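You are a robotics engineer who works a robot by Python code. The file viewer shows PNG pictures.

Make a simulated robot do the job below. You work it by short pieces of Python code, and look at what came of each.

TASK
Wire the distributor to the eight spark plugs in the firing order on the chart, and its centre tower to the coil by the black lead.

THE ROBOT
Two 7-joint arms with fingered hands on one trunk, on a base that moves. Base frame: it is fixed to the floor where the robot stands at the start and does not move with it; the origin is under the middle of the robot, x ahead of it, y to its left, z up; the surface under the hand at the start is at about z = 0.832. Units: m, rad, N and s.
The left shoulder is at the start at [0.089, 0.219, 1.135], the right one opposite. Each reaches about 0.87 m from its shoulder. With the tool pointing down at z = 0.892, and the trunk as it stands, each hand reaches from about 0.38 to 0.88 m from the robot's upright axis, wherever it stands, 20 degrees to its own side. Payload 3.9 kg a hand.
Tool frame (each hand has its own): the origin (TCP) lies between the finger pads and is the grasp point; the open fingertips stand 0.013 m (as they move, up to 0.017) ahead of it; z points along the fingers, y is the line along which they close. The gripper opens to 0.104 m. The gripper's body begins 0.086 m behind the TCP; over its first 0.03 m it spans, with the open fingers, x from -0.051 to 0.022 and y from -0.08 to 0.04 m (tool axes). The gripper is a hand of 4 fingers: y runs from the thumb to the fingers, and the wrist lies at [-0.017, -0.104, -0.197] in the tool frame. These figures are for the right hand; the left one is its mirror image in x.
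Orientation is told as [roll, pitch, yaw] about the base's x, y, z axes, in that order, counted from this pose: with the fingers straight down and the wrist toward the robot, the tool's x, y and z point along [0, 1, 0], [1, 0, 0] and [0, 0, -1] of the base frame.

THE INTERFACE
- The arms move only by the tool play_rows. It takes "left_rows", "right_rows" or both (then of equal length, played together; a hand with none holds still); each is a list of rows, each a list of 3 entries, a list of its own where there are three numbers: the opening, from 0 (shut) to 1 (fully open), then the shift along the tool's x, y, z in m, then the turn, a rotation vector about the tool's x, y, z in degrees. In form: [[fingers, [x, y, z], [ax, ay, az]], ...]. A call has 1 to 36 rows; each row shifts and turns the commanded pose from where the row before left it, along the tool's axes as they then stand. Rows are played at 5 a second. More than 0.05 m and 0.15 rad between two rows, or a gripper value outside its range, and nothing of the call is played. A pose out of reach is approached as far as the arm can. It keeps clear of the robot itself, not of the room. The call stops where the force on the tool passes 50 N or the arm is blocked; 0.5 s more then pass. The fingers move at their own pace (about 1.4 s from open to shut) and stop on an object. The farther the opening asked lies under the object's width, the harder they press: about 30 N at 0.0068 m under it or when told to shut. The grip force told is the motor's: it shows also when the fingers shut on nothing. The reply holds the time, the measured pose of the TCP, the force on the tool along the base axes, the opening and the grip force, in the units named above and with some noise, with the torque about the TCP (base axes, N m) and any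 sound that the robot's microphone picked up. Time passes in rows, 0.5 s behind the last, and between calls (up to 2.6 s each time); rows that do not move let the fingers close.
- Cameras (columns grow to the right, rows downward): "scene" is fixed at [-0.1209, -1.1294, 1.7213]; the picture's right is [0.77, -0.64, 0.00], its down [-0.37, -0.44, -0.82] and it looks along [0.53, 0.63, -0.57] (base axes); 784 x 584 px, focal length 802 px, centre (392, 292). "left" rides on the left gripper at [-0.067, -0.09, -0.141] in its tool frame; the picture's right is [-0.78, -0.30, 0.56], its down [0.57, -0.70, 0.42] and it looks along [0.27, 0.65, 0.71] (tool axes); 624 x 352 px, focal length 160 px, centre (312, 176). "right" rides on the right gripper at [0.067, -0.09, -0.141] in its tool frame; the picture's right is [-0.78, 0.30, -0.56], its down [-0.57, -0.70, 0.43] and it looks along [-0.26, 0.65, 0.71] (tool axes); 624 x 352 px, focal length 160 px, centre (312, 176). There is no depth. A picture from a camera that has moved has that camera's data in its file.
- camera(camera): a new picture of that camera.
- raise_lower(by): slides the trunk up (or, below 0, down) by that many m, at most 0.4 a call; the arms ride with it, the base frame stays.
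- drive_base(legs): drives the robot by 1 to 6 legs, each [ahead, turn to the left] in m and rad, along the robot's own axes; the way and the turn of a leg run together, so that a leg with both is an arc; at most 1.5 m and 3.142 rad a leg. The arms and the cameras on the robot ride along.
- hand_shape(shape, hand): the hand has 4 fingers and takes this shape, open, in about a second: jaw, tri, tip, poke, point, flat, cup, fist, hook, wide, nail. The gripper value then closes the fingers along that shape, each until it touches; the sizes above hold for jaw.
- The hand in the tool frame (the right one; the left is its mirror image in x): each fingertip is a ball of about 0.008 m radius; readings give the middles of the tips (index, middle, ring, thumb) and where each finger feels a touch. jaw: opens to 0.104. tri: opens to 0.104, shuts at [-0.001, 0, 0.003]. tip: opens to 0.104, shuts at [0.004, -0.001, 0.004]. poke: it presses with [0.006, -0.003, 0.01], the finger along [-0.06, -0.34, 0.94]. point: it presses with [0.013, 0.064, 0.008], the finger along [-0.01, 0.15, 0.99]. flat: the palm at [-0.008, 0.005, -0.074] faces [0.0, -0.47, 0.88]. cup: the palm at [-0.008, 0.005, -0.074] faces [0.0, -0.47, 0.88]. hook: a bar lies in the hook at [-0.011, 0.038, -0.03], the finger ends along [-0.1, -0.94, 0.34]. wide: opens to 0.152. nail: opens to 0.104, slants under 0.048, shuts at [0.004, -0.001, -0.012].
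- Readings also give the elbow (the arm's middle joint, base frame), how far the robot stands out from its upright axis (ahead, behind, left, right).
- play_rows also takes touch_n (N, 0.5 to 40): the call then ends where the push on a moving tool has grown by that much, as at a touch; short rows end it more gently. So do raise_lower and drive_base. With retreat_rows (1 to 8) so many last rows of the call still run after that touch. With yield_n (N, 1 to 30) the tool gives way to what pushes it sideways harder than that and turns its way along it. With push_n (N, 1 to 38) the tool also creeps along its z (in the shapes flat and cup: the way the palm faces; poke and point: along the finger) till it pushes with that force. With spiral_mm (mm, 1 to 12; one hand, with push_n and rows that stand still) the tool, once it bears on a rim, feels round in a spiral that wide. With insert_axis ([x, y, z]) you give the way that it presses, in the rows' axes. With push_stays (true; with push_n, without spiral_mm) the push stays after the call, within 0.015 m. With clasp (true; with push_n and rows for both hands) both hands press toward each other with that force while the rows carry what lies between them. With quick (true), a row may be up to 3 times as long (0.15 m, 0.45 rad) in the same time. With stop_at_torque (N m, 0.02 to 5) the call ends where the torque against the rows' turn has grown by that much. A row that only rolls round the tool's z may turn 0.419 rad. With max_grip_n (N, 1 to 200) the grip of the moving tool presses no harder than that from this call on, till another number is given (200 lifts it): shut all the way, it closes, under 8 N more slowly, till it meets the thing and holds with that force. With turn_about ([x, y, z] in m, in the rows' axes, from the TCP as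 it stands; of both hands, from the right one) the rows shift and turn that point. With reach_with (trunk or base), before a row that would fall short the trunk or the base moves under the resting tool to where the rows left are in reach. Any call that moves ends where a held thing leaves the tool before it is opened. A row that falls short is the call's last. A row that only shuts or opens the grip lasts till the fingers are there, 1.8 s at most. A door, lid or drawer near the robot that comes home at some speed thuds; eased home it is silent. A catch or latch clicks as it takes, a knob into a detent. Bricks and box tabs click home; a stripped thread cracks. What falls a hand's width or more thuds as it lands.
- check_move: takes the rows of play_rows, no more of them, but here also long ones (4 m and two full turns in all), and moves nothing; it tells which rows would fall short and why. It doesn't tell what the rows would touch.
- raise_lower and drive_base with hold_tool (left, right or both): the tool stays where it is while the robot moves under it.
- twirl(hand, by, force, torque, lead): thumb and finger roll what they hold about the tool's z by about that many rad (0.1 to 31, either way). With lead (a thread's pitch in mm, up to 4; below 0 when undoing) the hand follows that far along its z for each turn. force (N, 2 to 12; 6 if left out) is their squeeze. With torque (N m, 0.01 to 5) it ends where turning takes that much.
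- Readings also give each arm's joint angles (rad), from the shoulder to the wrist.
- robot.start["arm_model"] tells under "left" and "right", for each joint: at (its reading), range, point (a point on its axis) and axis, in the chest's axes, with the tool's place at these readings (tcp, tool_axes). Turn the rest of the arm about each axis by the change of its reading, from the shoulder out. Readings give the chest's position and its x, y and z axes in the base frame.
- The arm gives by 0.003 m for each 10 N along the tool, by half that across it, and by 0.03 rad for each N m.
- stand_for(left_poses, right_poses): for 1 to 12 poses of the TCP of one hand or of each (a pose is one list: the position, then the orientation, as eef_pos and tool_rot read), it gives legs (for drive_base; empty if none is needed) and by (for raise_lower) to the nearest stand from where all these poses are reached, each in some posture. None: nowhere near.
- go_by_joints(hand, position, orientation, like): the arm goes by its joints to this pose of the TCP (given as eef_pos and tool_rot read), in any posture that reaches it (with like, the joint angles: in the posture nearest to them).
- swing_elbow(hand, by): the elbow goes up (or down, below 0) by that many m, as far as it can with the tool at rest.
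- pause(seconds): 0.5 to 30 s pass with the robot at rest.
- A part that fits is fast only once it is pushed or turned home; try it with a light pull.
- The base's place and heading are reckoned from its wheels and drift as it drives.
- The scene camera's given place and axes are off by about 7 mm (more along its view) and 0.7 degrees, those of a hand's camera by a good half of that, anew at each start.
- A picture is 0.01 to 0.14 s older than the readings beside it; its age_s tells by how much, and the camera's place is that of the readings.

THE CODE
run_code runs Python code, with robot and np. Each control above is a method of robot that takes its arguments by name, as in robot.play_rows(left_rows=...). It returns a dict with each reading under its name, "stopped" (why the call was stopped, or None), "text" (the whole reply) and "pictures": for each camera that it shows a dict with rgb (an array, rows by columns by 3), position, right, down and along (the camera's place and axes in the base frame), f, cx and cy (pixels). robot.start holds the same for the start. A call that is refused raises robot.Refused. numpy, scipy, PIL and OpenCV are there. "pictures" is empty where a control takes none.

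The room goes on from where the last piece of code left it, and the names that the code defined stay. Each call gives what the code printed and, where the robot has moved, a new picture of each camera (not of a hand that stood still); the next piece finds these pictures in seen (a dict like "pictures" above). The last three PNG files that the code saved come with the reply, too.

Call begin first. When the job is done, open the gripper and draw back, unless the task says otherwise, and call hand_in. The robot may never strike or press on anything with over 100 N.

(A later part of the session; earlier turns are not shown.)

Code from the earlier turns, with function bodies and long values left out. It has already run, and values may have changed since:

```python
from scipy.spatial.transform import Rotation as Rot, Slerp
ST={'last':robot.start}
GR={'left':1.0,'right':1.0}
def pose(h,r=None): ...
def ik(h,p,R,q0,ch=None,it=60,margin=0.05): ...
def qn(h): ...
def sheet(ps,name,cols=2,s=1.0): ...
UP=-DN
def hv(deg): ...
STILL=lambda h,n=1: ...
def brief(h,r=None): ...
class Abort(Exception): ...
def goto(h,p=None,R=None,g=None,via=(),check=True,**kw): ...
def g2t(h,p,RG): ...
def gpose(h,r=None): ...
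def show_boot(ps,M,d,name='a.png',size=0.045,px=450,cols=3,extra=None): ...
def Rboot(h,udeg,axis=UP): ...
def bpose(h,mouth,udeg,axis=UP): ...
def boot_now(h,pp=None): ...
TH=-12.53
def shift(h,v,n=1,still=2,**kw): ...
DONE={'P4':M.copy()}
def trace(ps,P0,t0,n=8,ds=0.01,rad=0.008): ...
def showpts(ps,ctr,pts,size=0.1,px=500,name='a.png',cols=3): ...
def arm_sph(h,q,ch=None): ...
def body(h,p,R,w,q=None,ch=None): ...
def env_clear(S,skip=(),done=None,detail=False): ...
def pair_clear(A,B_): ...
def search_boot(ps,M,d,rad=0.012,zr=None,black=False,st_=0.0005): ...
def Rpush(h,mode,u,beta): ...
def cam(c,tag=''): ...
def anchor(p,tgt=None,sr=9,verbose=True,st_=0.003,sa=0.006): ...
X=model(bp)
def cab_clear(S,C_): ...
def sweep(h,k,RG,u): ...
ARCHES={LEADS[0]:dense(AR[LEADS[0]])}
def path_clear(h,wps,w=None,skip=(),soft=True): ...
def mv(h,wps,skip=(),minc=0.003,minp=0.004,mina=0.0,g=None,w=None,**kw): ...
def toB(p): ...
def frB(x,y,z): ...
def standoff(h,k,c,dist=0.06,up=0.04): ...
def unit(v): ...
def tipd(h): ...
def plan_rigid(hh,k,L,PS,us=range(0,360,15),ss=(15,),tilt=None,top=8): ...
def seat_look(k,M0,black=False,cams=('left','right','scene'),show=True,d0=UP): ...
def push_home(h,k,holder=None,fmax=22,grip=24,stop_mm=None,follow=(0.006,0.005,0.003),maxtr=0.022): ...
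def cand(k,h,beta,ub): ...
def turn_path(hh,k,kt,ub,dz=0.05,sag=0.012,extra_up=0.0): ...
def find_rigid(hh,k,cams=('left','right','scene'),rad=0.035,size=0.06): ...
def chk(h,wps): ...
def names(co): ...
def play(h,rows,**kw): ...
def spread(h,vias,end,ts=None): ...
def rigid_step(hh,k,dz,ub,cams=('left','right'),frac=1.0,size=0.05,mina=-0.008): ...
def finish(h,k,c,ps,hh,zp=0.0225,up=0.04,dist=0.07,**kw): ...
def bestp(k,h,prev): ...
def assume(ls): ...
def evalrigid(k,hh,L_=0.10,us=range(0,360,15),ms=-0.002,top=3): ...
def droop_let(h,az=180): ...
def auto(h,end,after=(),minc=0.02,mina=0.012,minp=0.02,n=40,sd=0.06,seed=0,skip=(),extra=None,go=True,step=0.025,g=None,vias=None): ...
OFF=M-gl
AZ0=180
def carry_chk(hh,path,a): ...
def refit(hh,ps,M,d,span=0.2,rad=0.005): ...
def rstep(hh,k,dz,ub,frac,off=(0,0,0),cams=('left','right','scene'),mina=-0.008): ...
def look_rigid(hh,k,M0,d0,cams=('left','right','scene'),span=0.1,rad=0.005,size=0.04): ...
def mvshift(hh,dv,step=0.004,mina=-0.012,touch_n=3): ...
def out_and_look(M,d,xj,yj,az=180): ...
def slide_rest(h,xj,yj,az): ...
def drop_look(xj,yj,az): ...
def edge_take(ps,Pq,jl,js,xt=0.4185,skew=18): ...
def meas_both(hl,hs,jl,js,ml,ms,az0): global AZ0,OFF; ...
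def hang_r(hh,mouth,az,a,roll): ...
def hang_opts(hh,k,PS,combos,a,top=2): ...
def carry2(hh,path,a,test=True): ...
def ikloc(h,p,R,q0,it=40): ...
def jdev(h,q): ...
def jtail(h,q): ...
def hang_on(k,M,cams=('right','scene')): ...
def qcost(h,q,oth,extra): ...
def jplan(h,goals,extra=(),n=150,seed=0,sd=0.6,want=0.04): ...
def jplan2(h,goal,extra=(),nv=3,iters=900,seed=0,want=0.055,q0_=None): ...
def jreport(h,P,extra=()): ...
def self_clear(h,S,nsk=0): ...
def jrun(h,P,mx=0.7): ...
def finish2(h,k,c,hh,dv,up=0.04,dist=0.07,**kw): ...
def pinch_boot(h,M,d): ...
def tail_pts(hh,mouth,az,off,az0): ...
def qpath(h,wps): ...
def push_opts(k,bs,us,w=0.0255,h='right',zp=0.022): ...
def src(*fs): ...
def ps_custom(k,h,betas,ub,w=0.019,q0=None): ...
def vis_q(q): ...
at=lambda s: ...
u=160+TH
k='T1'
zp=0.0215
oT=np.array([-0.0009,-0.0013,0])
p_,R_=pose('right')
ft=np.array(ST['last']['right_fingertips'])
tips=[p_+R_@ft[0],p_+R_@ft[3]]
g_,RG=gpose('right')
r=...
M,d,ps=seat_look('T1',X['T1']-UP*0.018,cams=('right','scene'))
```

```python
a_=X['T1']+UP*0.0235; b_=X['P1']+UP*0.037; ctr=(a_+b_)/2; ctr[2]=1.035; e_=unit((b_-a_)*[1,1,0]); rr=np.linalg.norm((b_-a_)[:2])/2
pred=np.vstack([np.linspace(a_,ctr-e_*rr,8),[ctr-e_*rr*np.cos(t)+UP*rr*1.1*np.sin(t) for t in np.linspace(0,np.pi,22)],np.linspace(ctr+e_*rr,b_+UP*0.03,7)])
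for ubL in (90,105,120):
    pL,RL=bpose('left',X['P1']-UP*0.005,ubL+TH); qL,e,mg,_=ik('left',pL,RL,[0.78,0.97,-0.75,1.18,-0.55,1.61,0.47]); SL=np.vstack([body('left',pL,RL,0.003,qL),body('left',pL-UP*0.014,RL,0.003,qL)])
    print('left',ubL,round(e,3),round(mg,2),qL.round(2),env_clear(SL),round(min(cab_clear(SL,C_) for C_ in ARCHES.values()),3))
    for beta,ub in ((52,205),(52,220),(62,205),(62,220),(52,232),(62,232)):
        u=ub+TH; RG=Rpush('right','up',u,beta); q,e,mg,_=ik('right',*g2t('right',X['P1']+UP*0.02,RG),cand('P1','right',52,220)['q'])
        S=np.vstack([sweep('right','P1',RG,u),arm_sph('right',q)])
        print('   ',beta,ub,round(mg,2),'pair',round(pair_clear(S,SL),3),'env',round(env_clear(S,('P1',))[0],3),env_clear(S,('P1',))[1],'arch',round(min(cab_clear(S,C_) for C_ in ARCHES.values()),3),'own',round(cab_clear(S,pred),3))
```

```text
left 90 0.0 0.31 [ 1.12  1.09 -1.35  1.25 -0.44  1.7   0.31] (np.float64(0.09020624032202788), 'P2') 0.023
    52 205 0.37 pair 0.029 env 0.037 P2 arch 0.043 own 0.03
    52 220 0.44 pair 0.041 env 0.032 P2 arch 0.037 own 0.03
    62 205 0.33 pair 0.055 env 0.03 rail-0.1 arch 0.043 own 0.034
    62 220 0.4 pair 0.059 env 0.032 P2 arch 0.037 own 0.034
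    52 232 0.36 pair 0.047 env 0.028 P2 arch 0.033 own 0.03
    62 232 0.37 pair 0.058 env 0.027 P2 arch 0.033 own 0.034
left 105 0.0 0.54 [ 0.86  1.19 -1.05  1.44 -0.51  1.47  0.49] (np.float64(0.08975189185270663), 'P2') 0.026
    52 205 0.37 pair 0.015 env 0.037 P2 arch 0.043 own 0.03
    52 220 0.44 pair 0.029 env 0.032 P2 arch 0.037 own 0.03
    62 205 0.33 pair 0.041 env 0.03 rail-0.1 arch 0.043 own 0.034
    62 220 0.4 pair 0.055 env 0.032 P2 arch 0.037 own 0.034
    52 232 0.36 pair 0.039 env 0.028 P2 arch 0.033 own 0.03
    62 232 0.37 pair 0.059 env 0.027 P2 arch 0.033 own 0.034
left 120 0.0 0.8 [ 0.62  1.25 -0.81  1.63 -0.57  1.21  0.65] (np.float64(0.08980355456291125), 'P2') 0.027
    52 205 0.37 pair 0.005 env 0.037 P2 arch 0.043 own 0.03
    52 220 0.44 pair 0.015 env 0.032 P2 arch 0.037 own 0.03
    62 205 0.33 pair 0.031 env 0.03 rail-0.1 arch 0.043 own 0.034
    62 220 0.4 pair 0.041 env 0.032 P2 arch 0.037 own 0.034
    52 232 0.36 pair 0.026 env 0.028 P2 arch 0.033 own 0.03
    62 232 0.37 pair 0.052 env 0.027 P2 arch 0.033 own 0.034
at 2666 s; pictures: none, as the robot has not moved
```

```python
cP1=dict(h='right',mode='up',beta=58,ub=222)
gl=gpose('left')[0]; own=np.vstack([tail_pts('left',X['T1']-UP*0.019,125,OFF,AZ0)[4:,:3],np.linspace(gl,boot_now('left')[0],14)])
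end=standoff('right','P1',cP1,0.115,0.05); print(toB(end[0]))
wp=auto('right',end,extra=own,go=False,g=0.26,sd=0.03); print(qpath('right',wp))
mv('right',wp,step=0.015,astep=0.06,touch_n=4,g=0.26,mina=-0.02,minc=0.0,minp=0.0); brief('right'); print(tipd('left'),ST['last']['chest position'])
wps=turn_path('left','P1','T1',105,dz=0.04,sag=0.0)
```

```text
[ 0.4488 -0.1527  0.955 ]
auto 0 (0.0707, 'T1', 0.0631, 0.12, 0.073, 'xx')
([(1.83, 0.06), (2.07, 0.2), (2.26, 0.25)], array([ 2.03,  0.17, -2.23,  2.32,  0.69, -1.52, -1.99]))
right p=[0.4053, -0.2429, 0.9548] rpy=[ 57.5  11.5 -67.8] F=[-0.38, 0.03, -0.01] w=0.0255 gf=0.0 q=[2.03, 0.17, -2.22, 2.32, 0.69, -1.53, -1.98] {'stops so far': 1}
0.0192 [-0.0132, -0.223, 1.235]
0.0 [ 0.484 -0.092  1.196] span 0.271 mouth [0.424 0.03  1.184] other 0.149 arch 0.14 env 0.253
0.25 [ 0.499 -0.087  1.167] span 0.244 mouth [0.45  0.026 1.108] other 0.15 arch 0.114 env 0.225
0.5 [ 0.513 -0.084  1.139] span 0.219 mouth [0.48  0.005 1.04 ] other 0.144 arch 0.091 env 0.151
0.75 [ 0.527 -0.081  1.111] span 0.197 mouth [ 0.51  -0.03   0.985] other 0.108 arch 0.064 env 0.08
1.0 [ 0.542 -0.078  1.083] span 0.177 mouth [ 0.538 -0.072  0.947] other 0.097 arch 0.039 env 0.027
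(0.1464, 'P2', 0.1166, 0.19, 0.039, 'T8') every row is in reach
at 2670 s; pictures: scene, right
```

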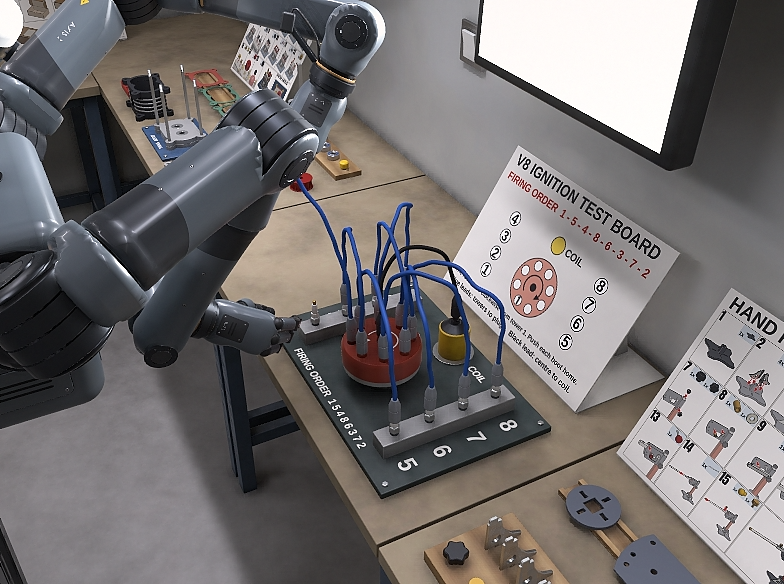

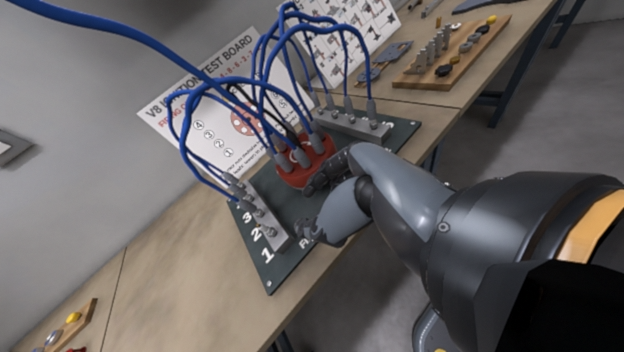

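```python
mv('left',wps,step=0.008,astep=0.05,touch_n=3.5); print(tipd('left')); brief('left')
M,d,ps=find_rigid('left','P1'); print(tipd('left'))
```

```text
0.0192
left p=[0.5116, -0.1899, 1.0892] rpy=[  46.9  -15.2 -164.1] F=[-0.36, 0.42, -0.31] w=0.0 gf=12.1 q=[1.41, 1.35, -1.73, 1.55, -0.13, 1.4, 0.3] {'stops so far': 1}
[1.05, 0.94, 1.0] ['left', 'right', 'scene']
mouth [ 0.5121 -0.1567  0.9512] axis [ 0.0022 -0.3119  0.9501] in tool [-0.1172 -0.0454  0.066 ] [ 0.8591  0.3293 -0.3918]
rel mm [ 3.1 27.9 44.6] tilt 18.2
0.0192
at 2679 s; pictures: scene, left, a.png
```

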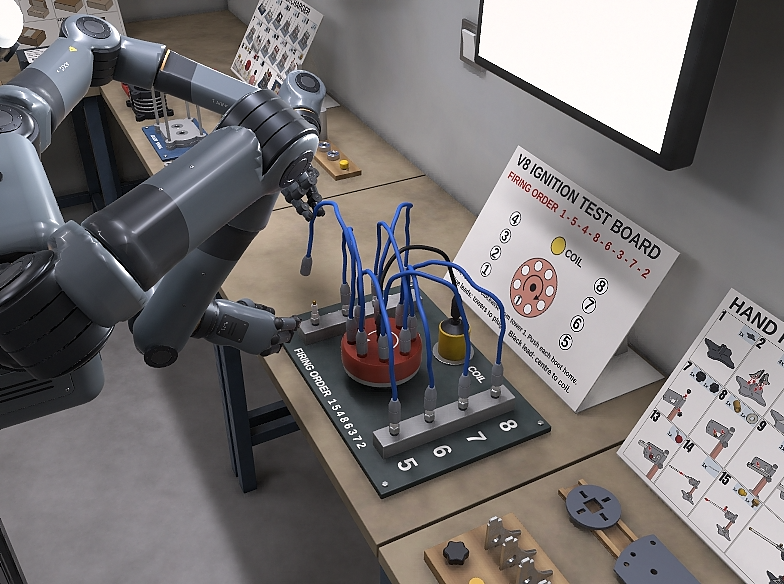

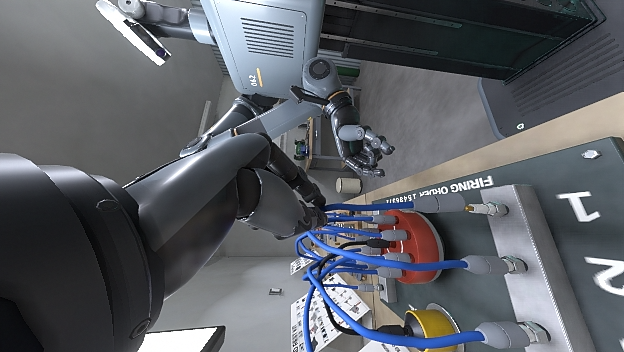

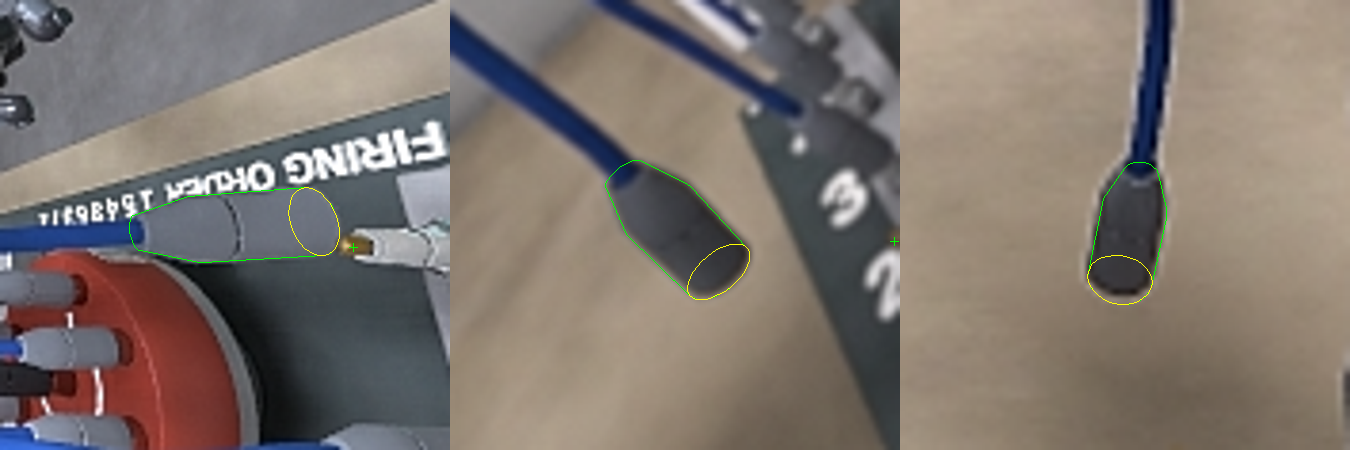

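```python
M,d,ps=rstep('left','P1',0.028,105,1.0); brief('left')
```

```text
[1.12, 1.15, 0.99] ['left', 'right', 'scene']
mouth [ 0.501  -0.1394  0.9395] axis [ 0.0325 -0.3262  0.9448] in tool [-0.1324 -0.0452  0.0223] [ 0.9374  0.3418 -0.0659]
rel mm [-8.  45.2 32.9] tilt 19.1
[1.18, 1.14, 1.01]
mouth [ 0.501  -0.1394  0.9395] axis [ 0.0336 -0.3286  0.9439] in tool [-0.1325 -0.0452  0.0223] [ 0.9379  0.341  -0.0632]
rel [-8.1 45.2 32.9] tilt 19.3 tipd 0.0208
left p=[0.5079, -0.173, 1.077] rpy=[  65.7  -19.3 -168.9] F=[-0.19, 0.32, -0.01] w=0.0 gf=11.4 q=[1.2, 1.37, -1.67, 1.56, 0.05, 1.48, -0.03] {'stops so far': 1}
at 2683 s; pictures: scene, left, a.png
```

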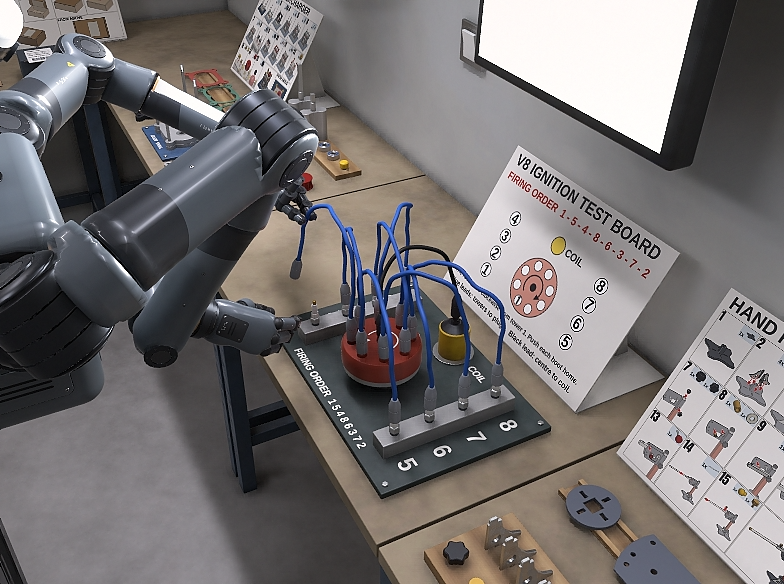

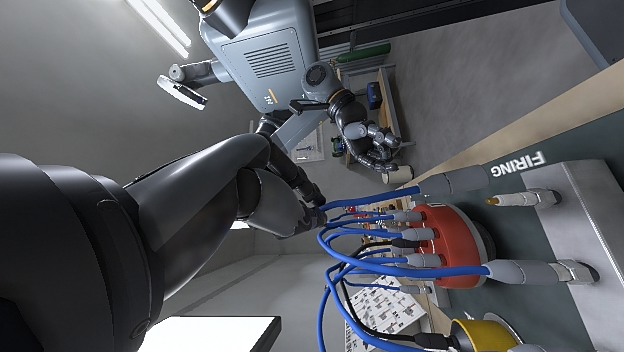

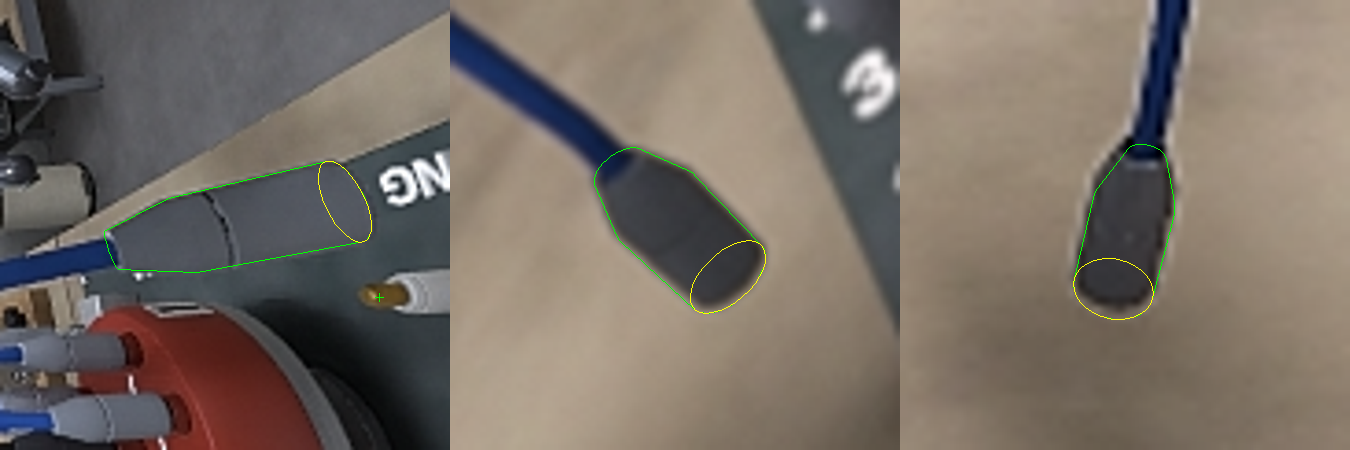

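```python
dv=np.array([0.007,-0.034,-0.003]); mvshift('left',dv,step=0.006); play('left',STILL('left',2))
M,d,ps=look_rigid('left','P1',M+dv*1.2,d,span=0.2,rad=0.012,size=0.05)
```

```text
[1.19, 0.84, 0.97]
mouth [ 0.5109 -0.1773  0.936 ] axis [ 0.0217 -0.3159  0.9485] in tool [-0.1298 -0.0473  0.027 ] [ 0.9331  0.3512 -0.0773]
rel [ 1.9  7.3 29.4] tilt 18.5 toward -74 tipd 0.0208
at 2686 s; pictures: scene, left, a.png
```

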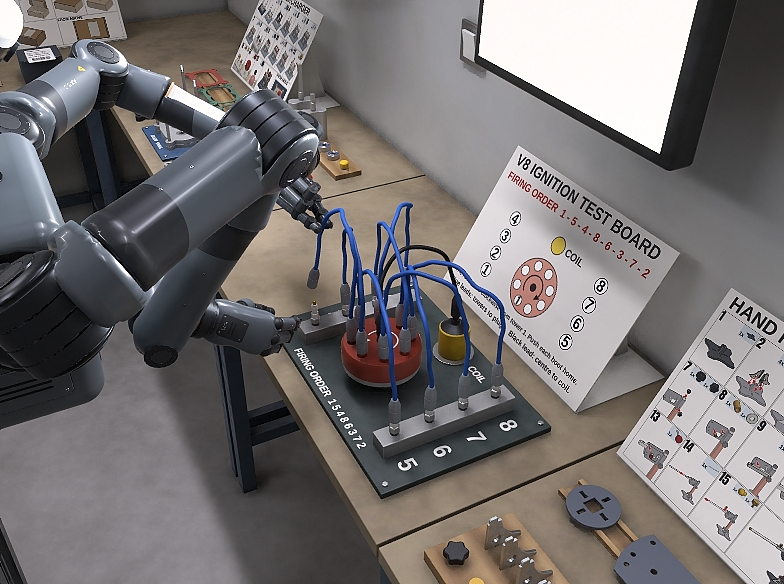

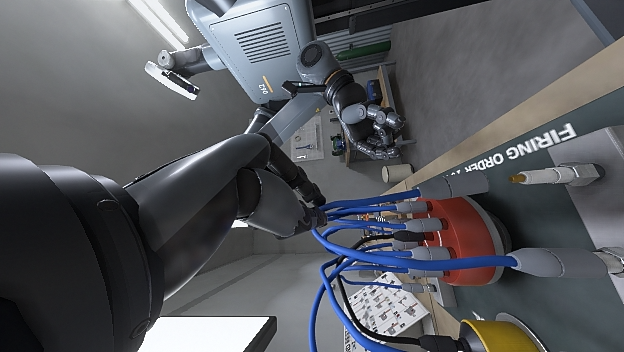

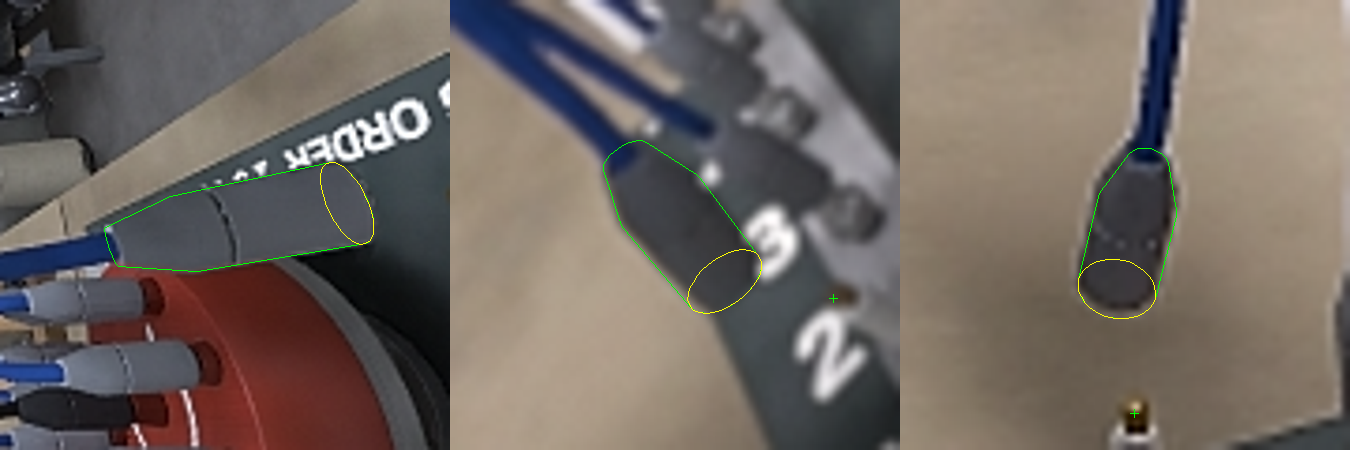

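```python
A,sa=trace(ps,M+d*0.042,d,n=10,rad=0.005); B_,sb=trace(ps,X['T1']+UP*0.0235,UP,n=27,rad=0.005); print(min(sa),np.round(sb,1)); print(toB(B_[::3]).round(3),toB(gpose('left')[0]))
showpts(ps,(A[-1]+X['T1'])/2,list(A)+list(B_),0.13)
ARCHES[('T1','tmp')]=B_
Rt=Rot.align_vectors([d],[UP])[0].as_matrix(); gB=M+d*0.021
for beta,ub in ((58,222),(58,210),(66,215),(52,215)):
  for fr in (1.0,):
    u=ub+TH; RG=Rpush('right','up',u,beta); RGt=Rt@RG
    wp=[g2t('right',gB+Rt@(hv(u)*0.06),RGt),g2t('right',gB+Rt@(hv(u)*0.03),RGt),g2t('right',gB,RGt)]
    print(beta,ub,path_clear('right',wp,w=0.031),chk('right',wp).split('\n')[0][:80],qpath('right',wp)[1])
```

```text
0.39 [ 0.9  0.9  0.9  1.   0.9  0.9  0.9  1.   1.   1.   0.9  0.5  0.3  0.3  0.3  0.3  0.3  0.3  0.3  0.3  0.3  0.2  0.  -0.  -0.  -0.  -0. ]
[[ 0.549 -0.204  0.96 ]
 [ 0.546 -0.212  0.989]
 [ 0.546 -0.218  1.018]
 [ 0.549 -0.222  1.047]
 [ 0.553 -0.222  1.076]
 [ 0.547 -0.22   1.105]
 [ 0.54  -0.218  1.133]
 [ 0.531 -0.216  1.161]
 [ 0.518 -0.22   1.187]
 [ 0.507 -0.223  1.214]] [ 0.5481 -0.094   1.0686]
58 222 (0.0331, 'P1', 0.0585, 0.24, 0.031, 'T8') every row is in reach [ 1.94  0.23 -2.21  2.    0.53 -1.17 -1.95]
58 210 (0.0327, 'P1', 0.0467, 0.26, 0.036, 'T8') every row is in reach [ 1.9   0.18 -2.07  1.94  0.79 -1.3  -2.01]
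66 215 (0.0329, 'P1', 0.0681, 0.26, 0.0336, 'T8') every row is in reach [ 1.88  0.14 -2.17  1.94  0.59 -1.34 -1.83]
52 215 (0.033, 'P1', 0.0377, 0.24, 0.0341, 'T8') every row is in reach [ 1.94  0.24 -2.1   1.98  0.78 -1.18 -2.12]
at 2686 s; pictures: scene, a.png
```

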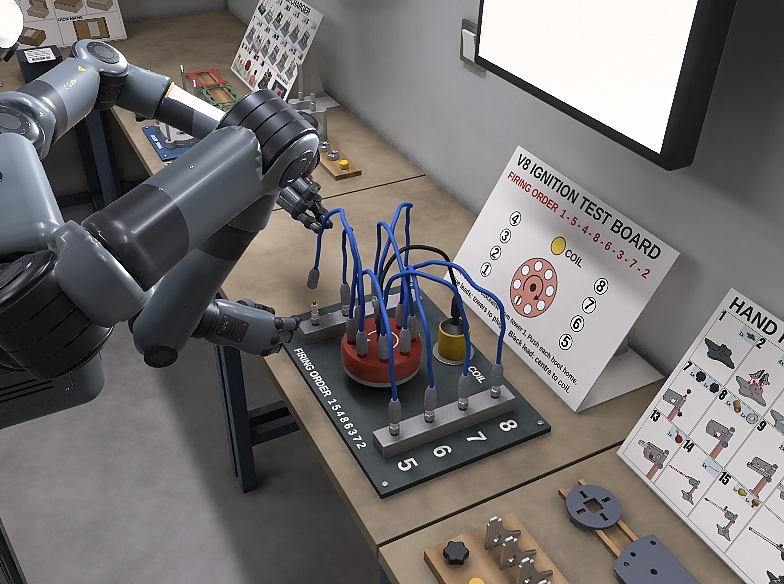

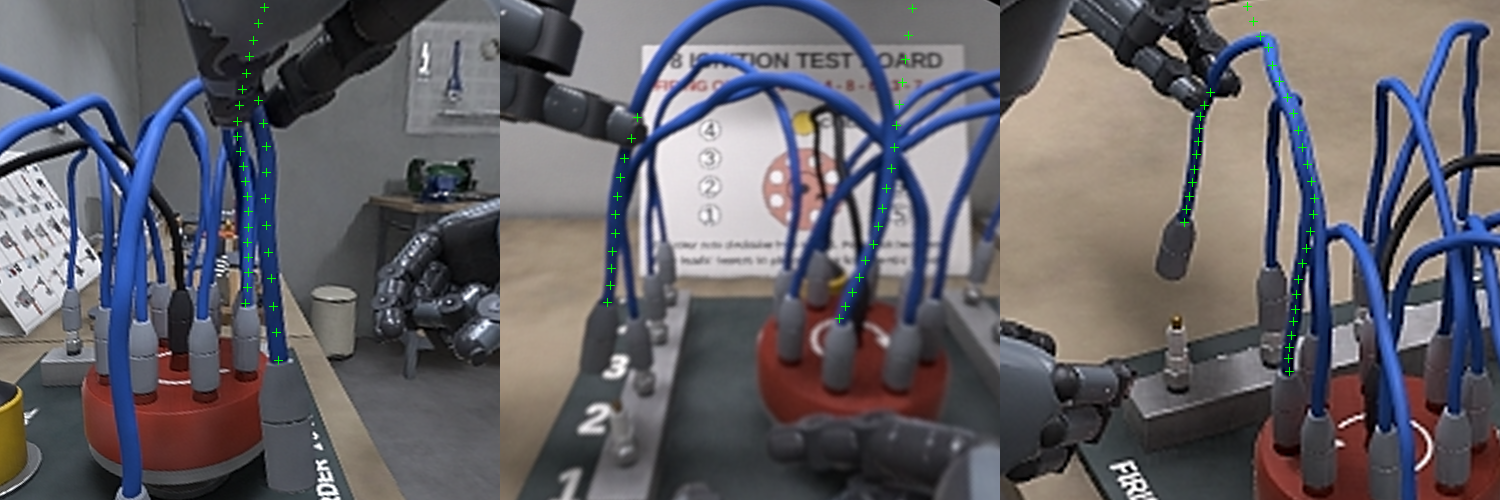

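```python
gl=gpose('left')[0]; top=frB(0.552,-0.16,1.125); ARCHES[('T1','tmp')]=np.vstack([B_[:11],np.linspace(B_[10],frB(0.552,-0.195,1.105),5),np.linspace(frB(0.552,-0.195,1.105),top,5),np.linspace(top,gl+UP*0.02,6)])
cP1=dict(h='right',mode='up',beta=58,ub=215); u=215+TH; RG=Rpush('right','up',u,58); RGt=Rt@RG
wp=[g2t('right',gB+Rt@(hv(u)*0.06),RGt),g2t('right',gB+Rt@(hv(u)*0.032),RGt)]
mv('right',wp,g=0.30,step=0.012,touch_n=4,exact=True); brief('right')
M,d,ps=look_rigid('left','P1',M,d,size=0.05,cams=('left','scene'))
pr=ps[1]; print('corr' in pr); Mx,s1,_=search_boot([pr],M,d,0.005,0.0,False,0.0005); print(s1,((Mx-M)*1e3).round(1))
p_,R_=pose('right'); ft=np.array(ST['last']['right_fingertips']); tips=[p_+R_@ft[0],p_+R_@ft[3]]
sheet(show_boot(ps,M,d,None,extra=[X['P1']],size=0.05)+showpts(ps,M+d*0.021+hv(u)*0.015,tips,0.045,450,None),'a.png',3)
```

```text
right p=[0.4775, -0.1972, 0.9502] rpy=[ 61.   29.2 -73.9] F=[0.03, -0.7, 0.07] w=0.0291 gf=0.1 q=[1.86, 0.24, -2.12, 2.06, 0.64, -1.34, -1.98] {'stops so far': 1}
[1.22, 0.96]
mouth [ 0.5113 -0.1765  0.937 ] axis [ 0.0235 -0.2915  0.9563] in tool [-0.1291 -0.0478  0.0255] [ 0.932   0.3476 -0.1027]
rel [ 2.2  8.1 30.5] tilt 17.0 toward -73 tipd 0.0208
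False
[0.86] [-1. -1.  0.]
at 2691 s; pictures: scene, right, a.png
```

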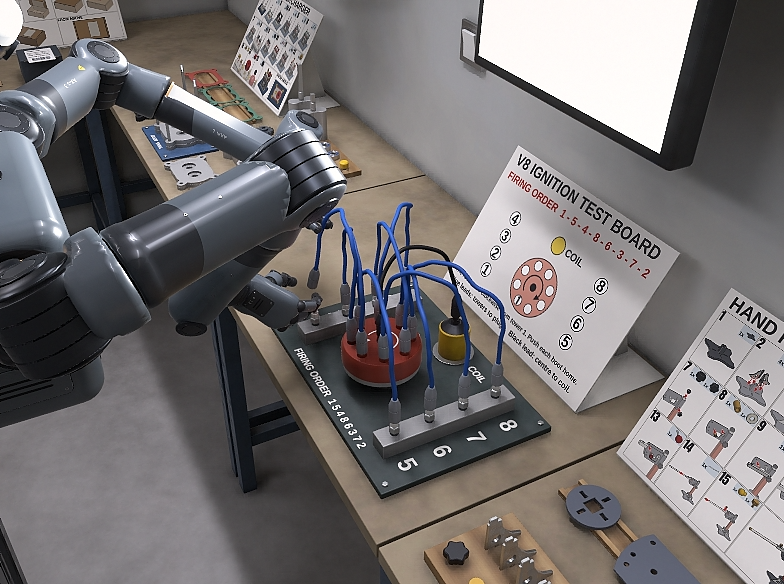

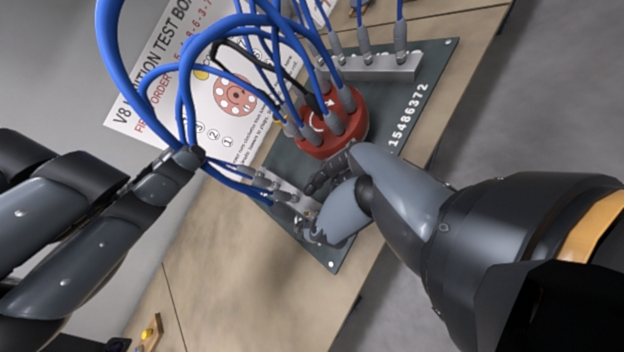

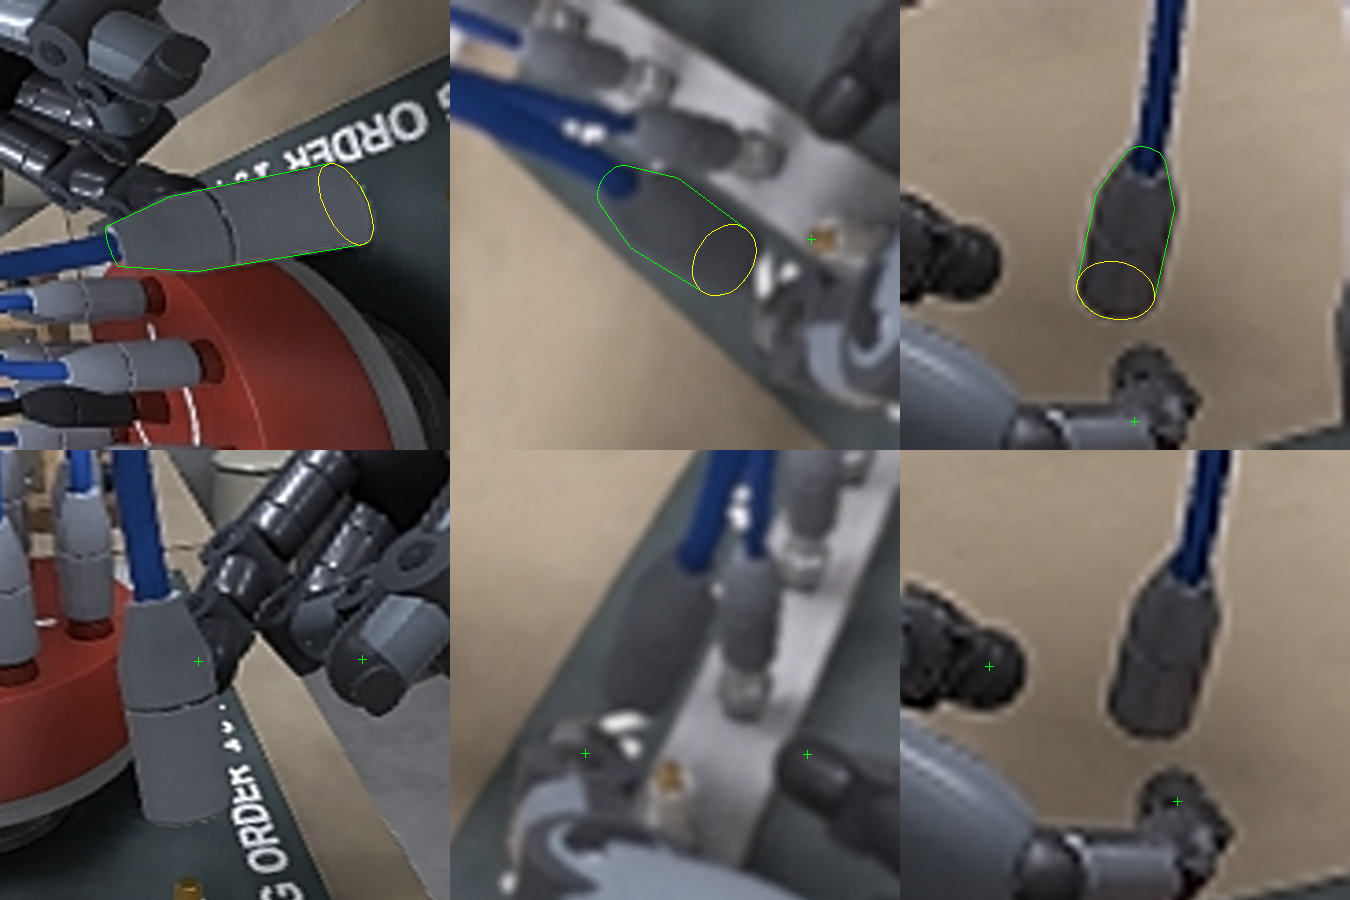

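```python
oR=np.array([-0.0009,-0.0009,0]); gB=M+d*0.021+oR
mv('right',[g2t('right',gB,RGt)],step=0.005,touch_n=3,exact=True)
e=gB-gpose('right')[0]; print((e*1e3).round(1))
if np.linalg.norm(e)>0.001: shift('right',e*0.7,1,3); print(((gB-gpose('right')[0])*1e3).round(1))
ps=[anchor(cam(n),X['P1'],verbose=False) for n in ('left','right','scene')]
p_,R_=pose('right'); ft=np.array(ST['last']['right_fingertips']); tips=[p_+R_@ft[0],p_+R_@ft[3]]
showpts(ps,gB,tips+[gpose('right')[0]],0.04)
```

```text
[ 0.9  0.8 -0.3]
[-0.9 -0.2 -0.1]
at 2696 s; pictures: scene, right, a.png
```

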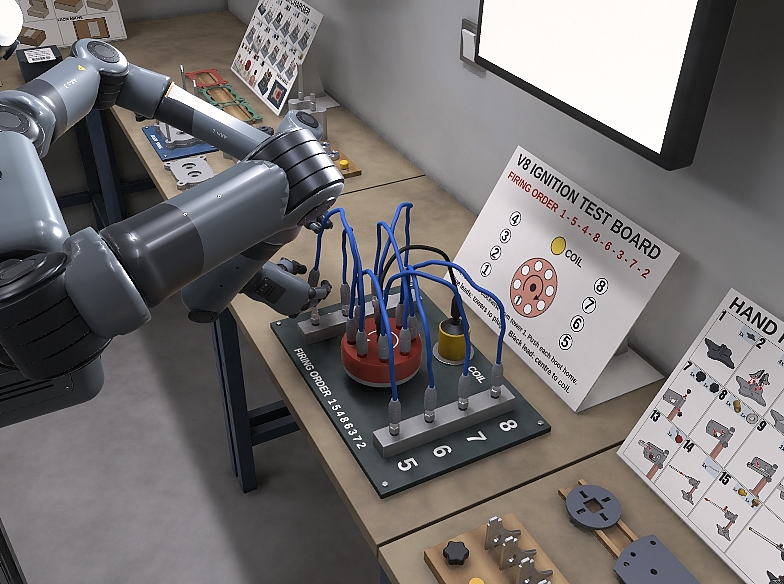

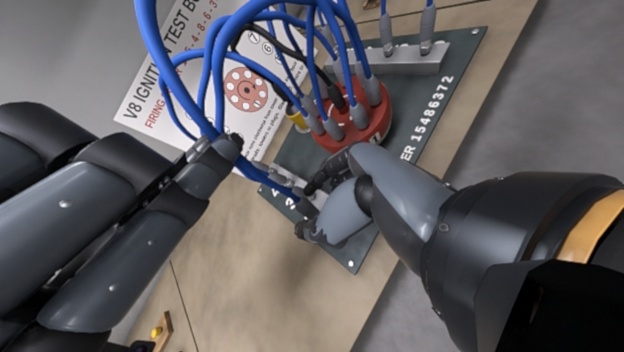

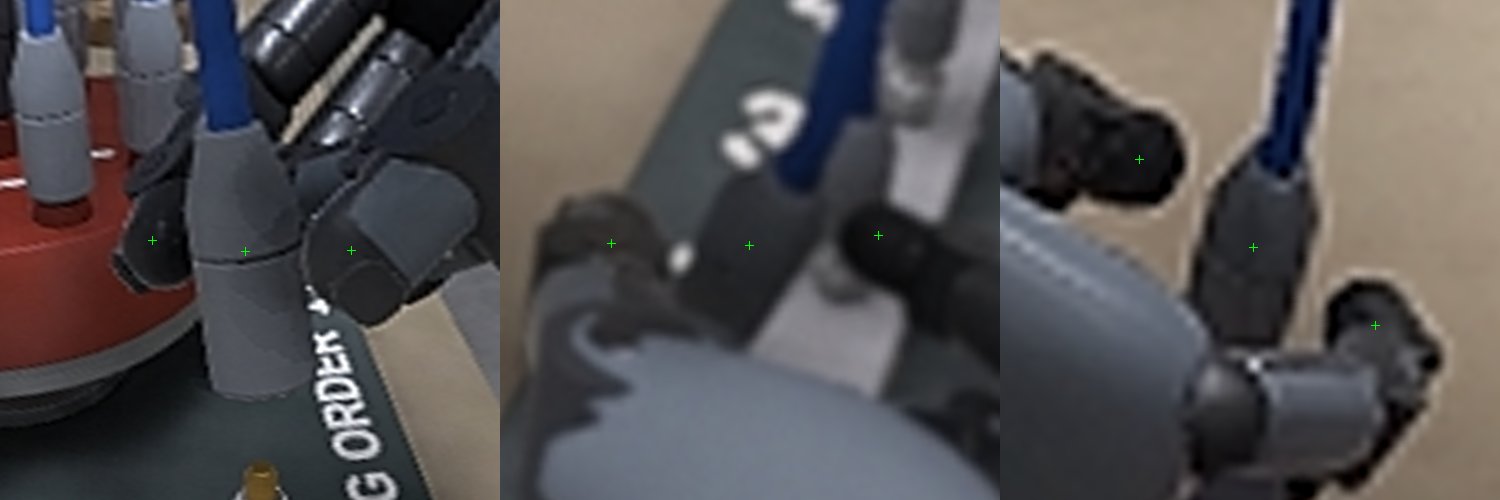

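```python
GR['right']=0.0; r=play('right',STILL('right',4),max_grip_n=11); print(r['right_grip_width'],r.get('right_touch'))
if not 0.0085<r['right_grip_width']<0.016: raise Abort('width')
GR['left']=0.22; play('left',STILL('left',2))
p_,R_=pose('left'); mv('left',[(p_-R_[:,2]*0.06-UP*0.005,R_)],step=0.012,mina=-0.05,touch_n=4)
ARCHES.pop(('T1','tmp'),None)
mv('right',[g2t('right',X['P1']+oR+UP*0.04,RG)],step=0.008,astep=0.05,touch_n=3,skip=('P1',)); r=ST['last']; print(r['right_grip_width'],r.get('right_touch')); brief('right')
g_=gpose('right')[0]; M0=g_-oR-UP*0.021
M,d,ps=look_rigid('right','P1',M0,UP,span=0.3,rad=0.004,size=0.05,cams=('left','right'))
```

```text
0.0132 [[0.0071, 0.0067, 0.0035], None, None, [0.0018, -0.0098, 0.0034]]
0.0129 [[0.0065, 0.0074, 0.0028], None, None, [0.0023, -0.01, 0.0032]]
right p=[0.5034, -0.1879, 0.9442] rpy=[ 57.1  11.7 -75. ] F=[0.25, 0.63, -0.17] w=0.0129 gf=11.4 q=[1.84, 0.08, -2.09, 1.85, 0.81, -1.48, -2.27] {'right_touch': [[0.0065, 0.0074, 0.0028], None, None, [0.0023, -0.01, 0.0032]], 'stops so far': 1}
[0.87, 0.56]
mouth [ 0.5091 -0.1868  0.9247] axis [-0.003   0.0703  0.9975] in tool [-0.0128  0.0044  0.0152] [ 0.8168 -0.2704 -0.5097]
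rel [ 0.  -2.3 18.1] tilt 4.0 toward 105 tipd 0.0286
at 2704 s; pictures: scene, right, left, a.png
```

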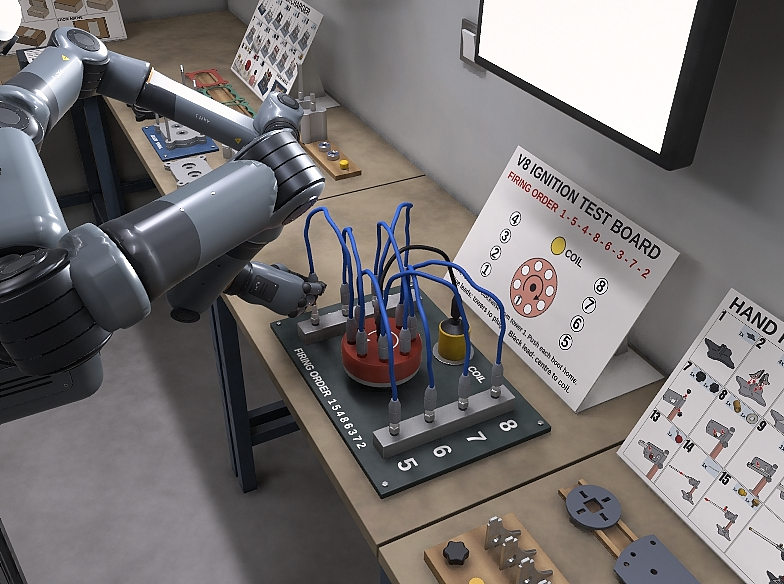

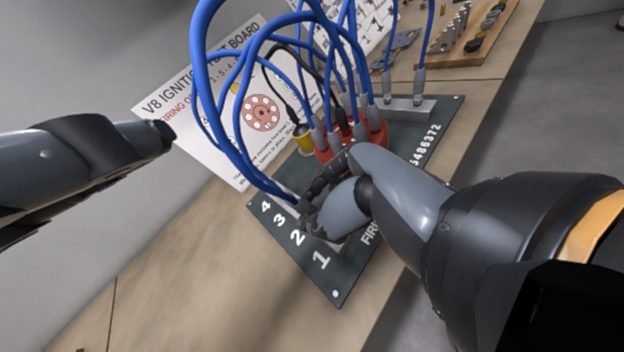

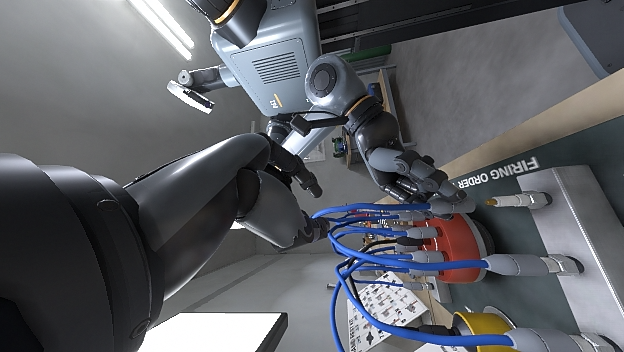

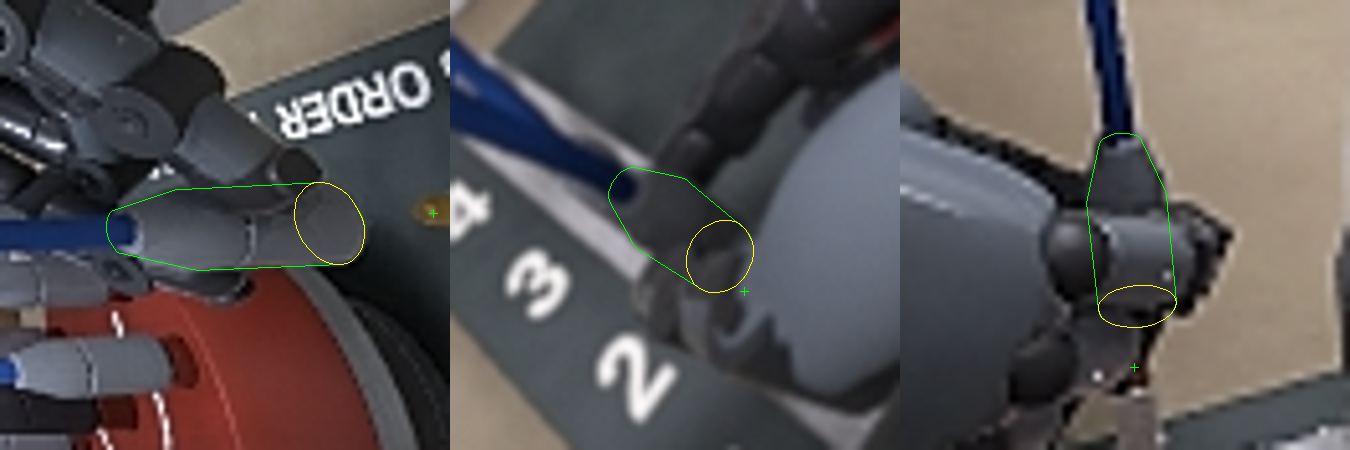

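```python
shift('right',[0,0.0017,-0.0095],3,2,touch_n=3); r=ST['last']; print(r['right_grip_width'],r.get('right_touch'))
M,d,ps=look_rigid('right','P1',X['P1']+UP*0.0085,d,span=0.1,rad=0.003,size=0.04,cams=('left','right'))
print(((gpose('right')[0]-X['P1'])*1000).round(1))
```

```text
0.0129 [[0.0068, 0.0075, 0.003], None, None, [0.0022, -0.0101, 0.0035]]
[0.93, 0.57]
mouth [ 0.5099 -0.1838  0.9162] axis [-0.0162 -0.0224  0.9996] in tool [-0.0128  0.0037  0.0151] [ 0.814  -0.1884 -0.5494]
rel [0.8 0.8 9.6] tilt 1.6 toward -114 tipd 0.0286
[ 0.2  0.9 30.5]
at 2705 s; pictures: scene, right, a.png
```

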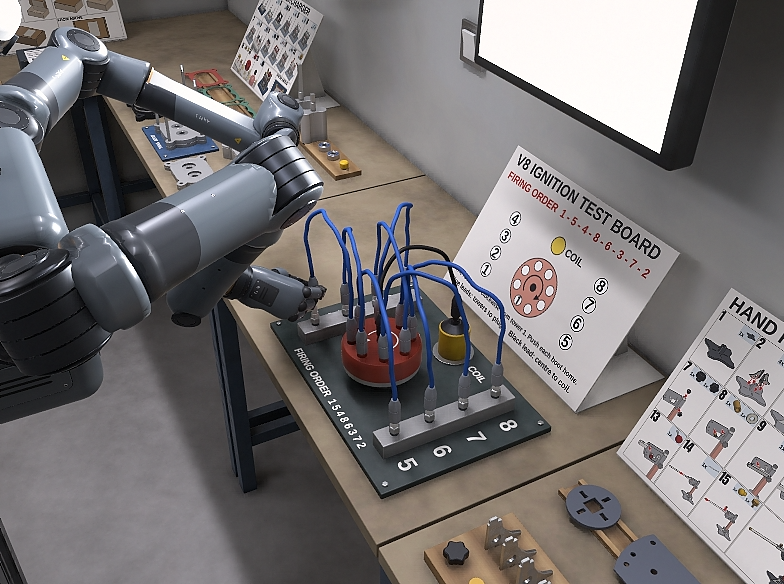

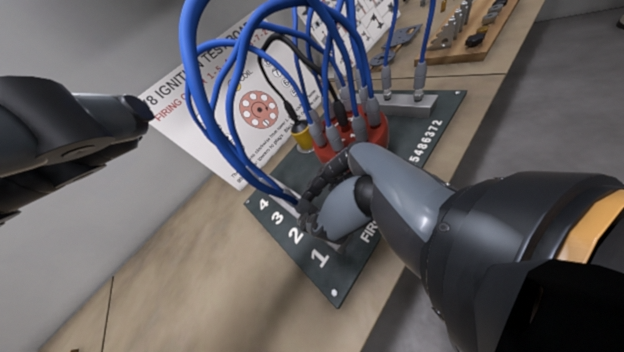

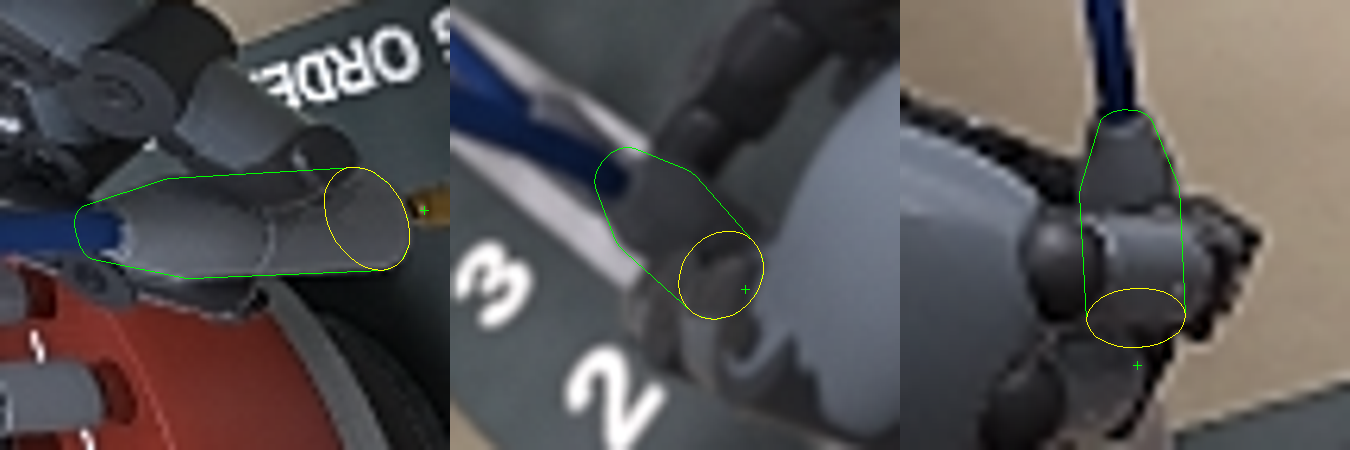

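```python
shift('right',[-0.0008,-0.0006,-0.002],1,1)
r=shift('right',[0,0,-0.012],6,3,touch_n=3); print(r['stopped'],r.get('right_mean force'),r['right_grip_width'],((gpose('right')[0]-X['P1'])*1000).round(1))
if r['stopped']: raise Abort('touch')
sn=push_home('right','P1',None,maxtr=0.024); print(((gpose('right')[0]-X['P1'])*1000).round(1))
ps=[anchor(cam(n),X['P1'],verbose=False) for n in ('left','right','scene')]
show_boot(ps,X['P1']-UP*0.019,UP,extra=[X['P1']],size=0.05)
```

```text
None [0.19, 0.59, -0.19] 0.0129 [ 0.7 -0.5 16.4]
closed 0.0107 [[0.0065, 0.0073, 0.0036], None, None, [0.0006, -0.0091, 0.0015]] [0.28, 0.8, 0.3]
3.1mm/1N(-0,2)w10.6, 5.1mm/3N(0,1)w10.7, 7.1mm/5N(-0,1)w10.8, 9.5mm/4N(-0,0)w10.8, 9.1mm/6N(-0,0)w10.8, 9.5mm/7N(-1,1)w10.8, 11.2mm/9N(-1,1)w10.8, 11.2mm/10N(0,1)w10.9, 11.6mm/13N(-0,0)w10.9, 11.7mm/14N(-0,1)w10.9, 13.1mm/15N(0,-0)w11.0, 16.2mm/12N(1,-0)w10.9 snap, 17.0mm/14N(-0,-0)w11.0, 17.3mm/15N(-1,-0)w11.0, 16.4mm/17N(1,-1)w10.9
F [ 0.92 -1.38 17.38] drift [ -0.8   0.4 -16.4] touch [[0.007, 0.0079, 0.0035], None, None, [0.0012, -0.0089, 0.0023]]
snap True unloaded [ 2.73  0.77 -0.11]
[-1.4  0.6 -0.1]
at 2728 s; pictures: scene, right, a.png
```

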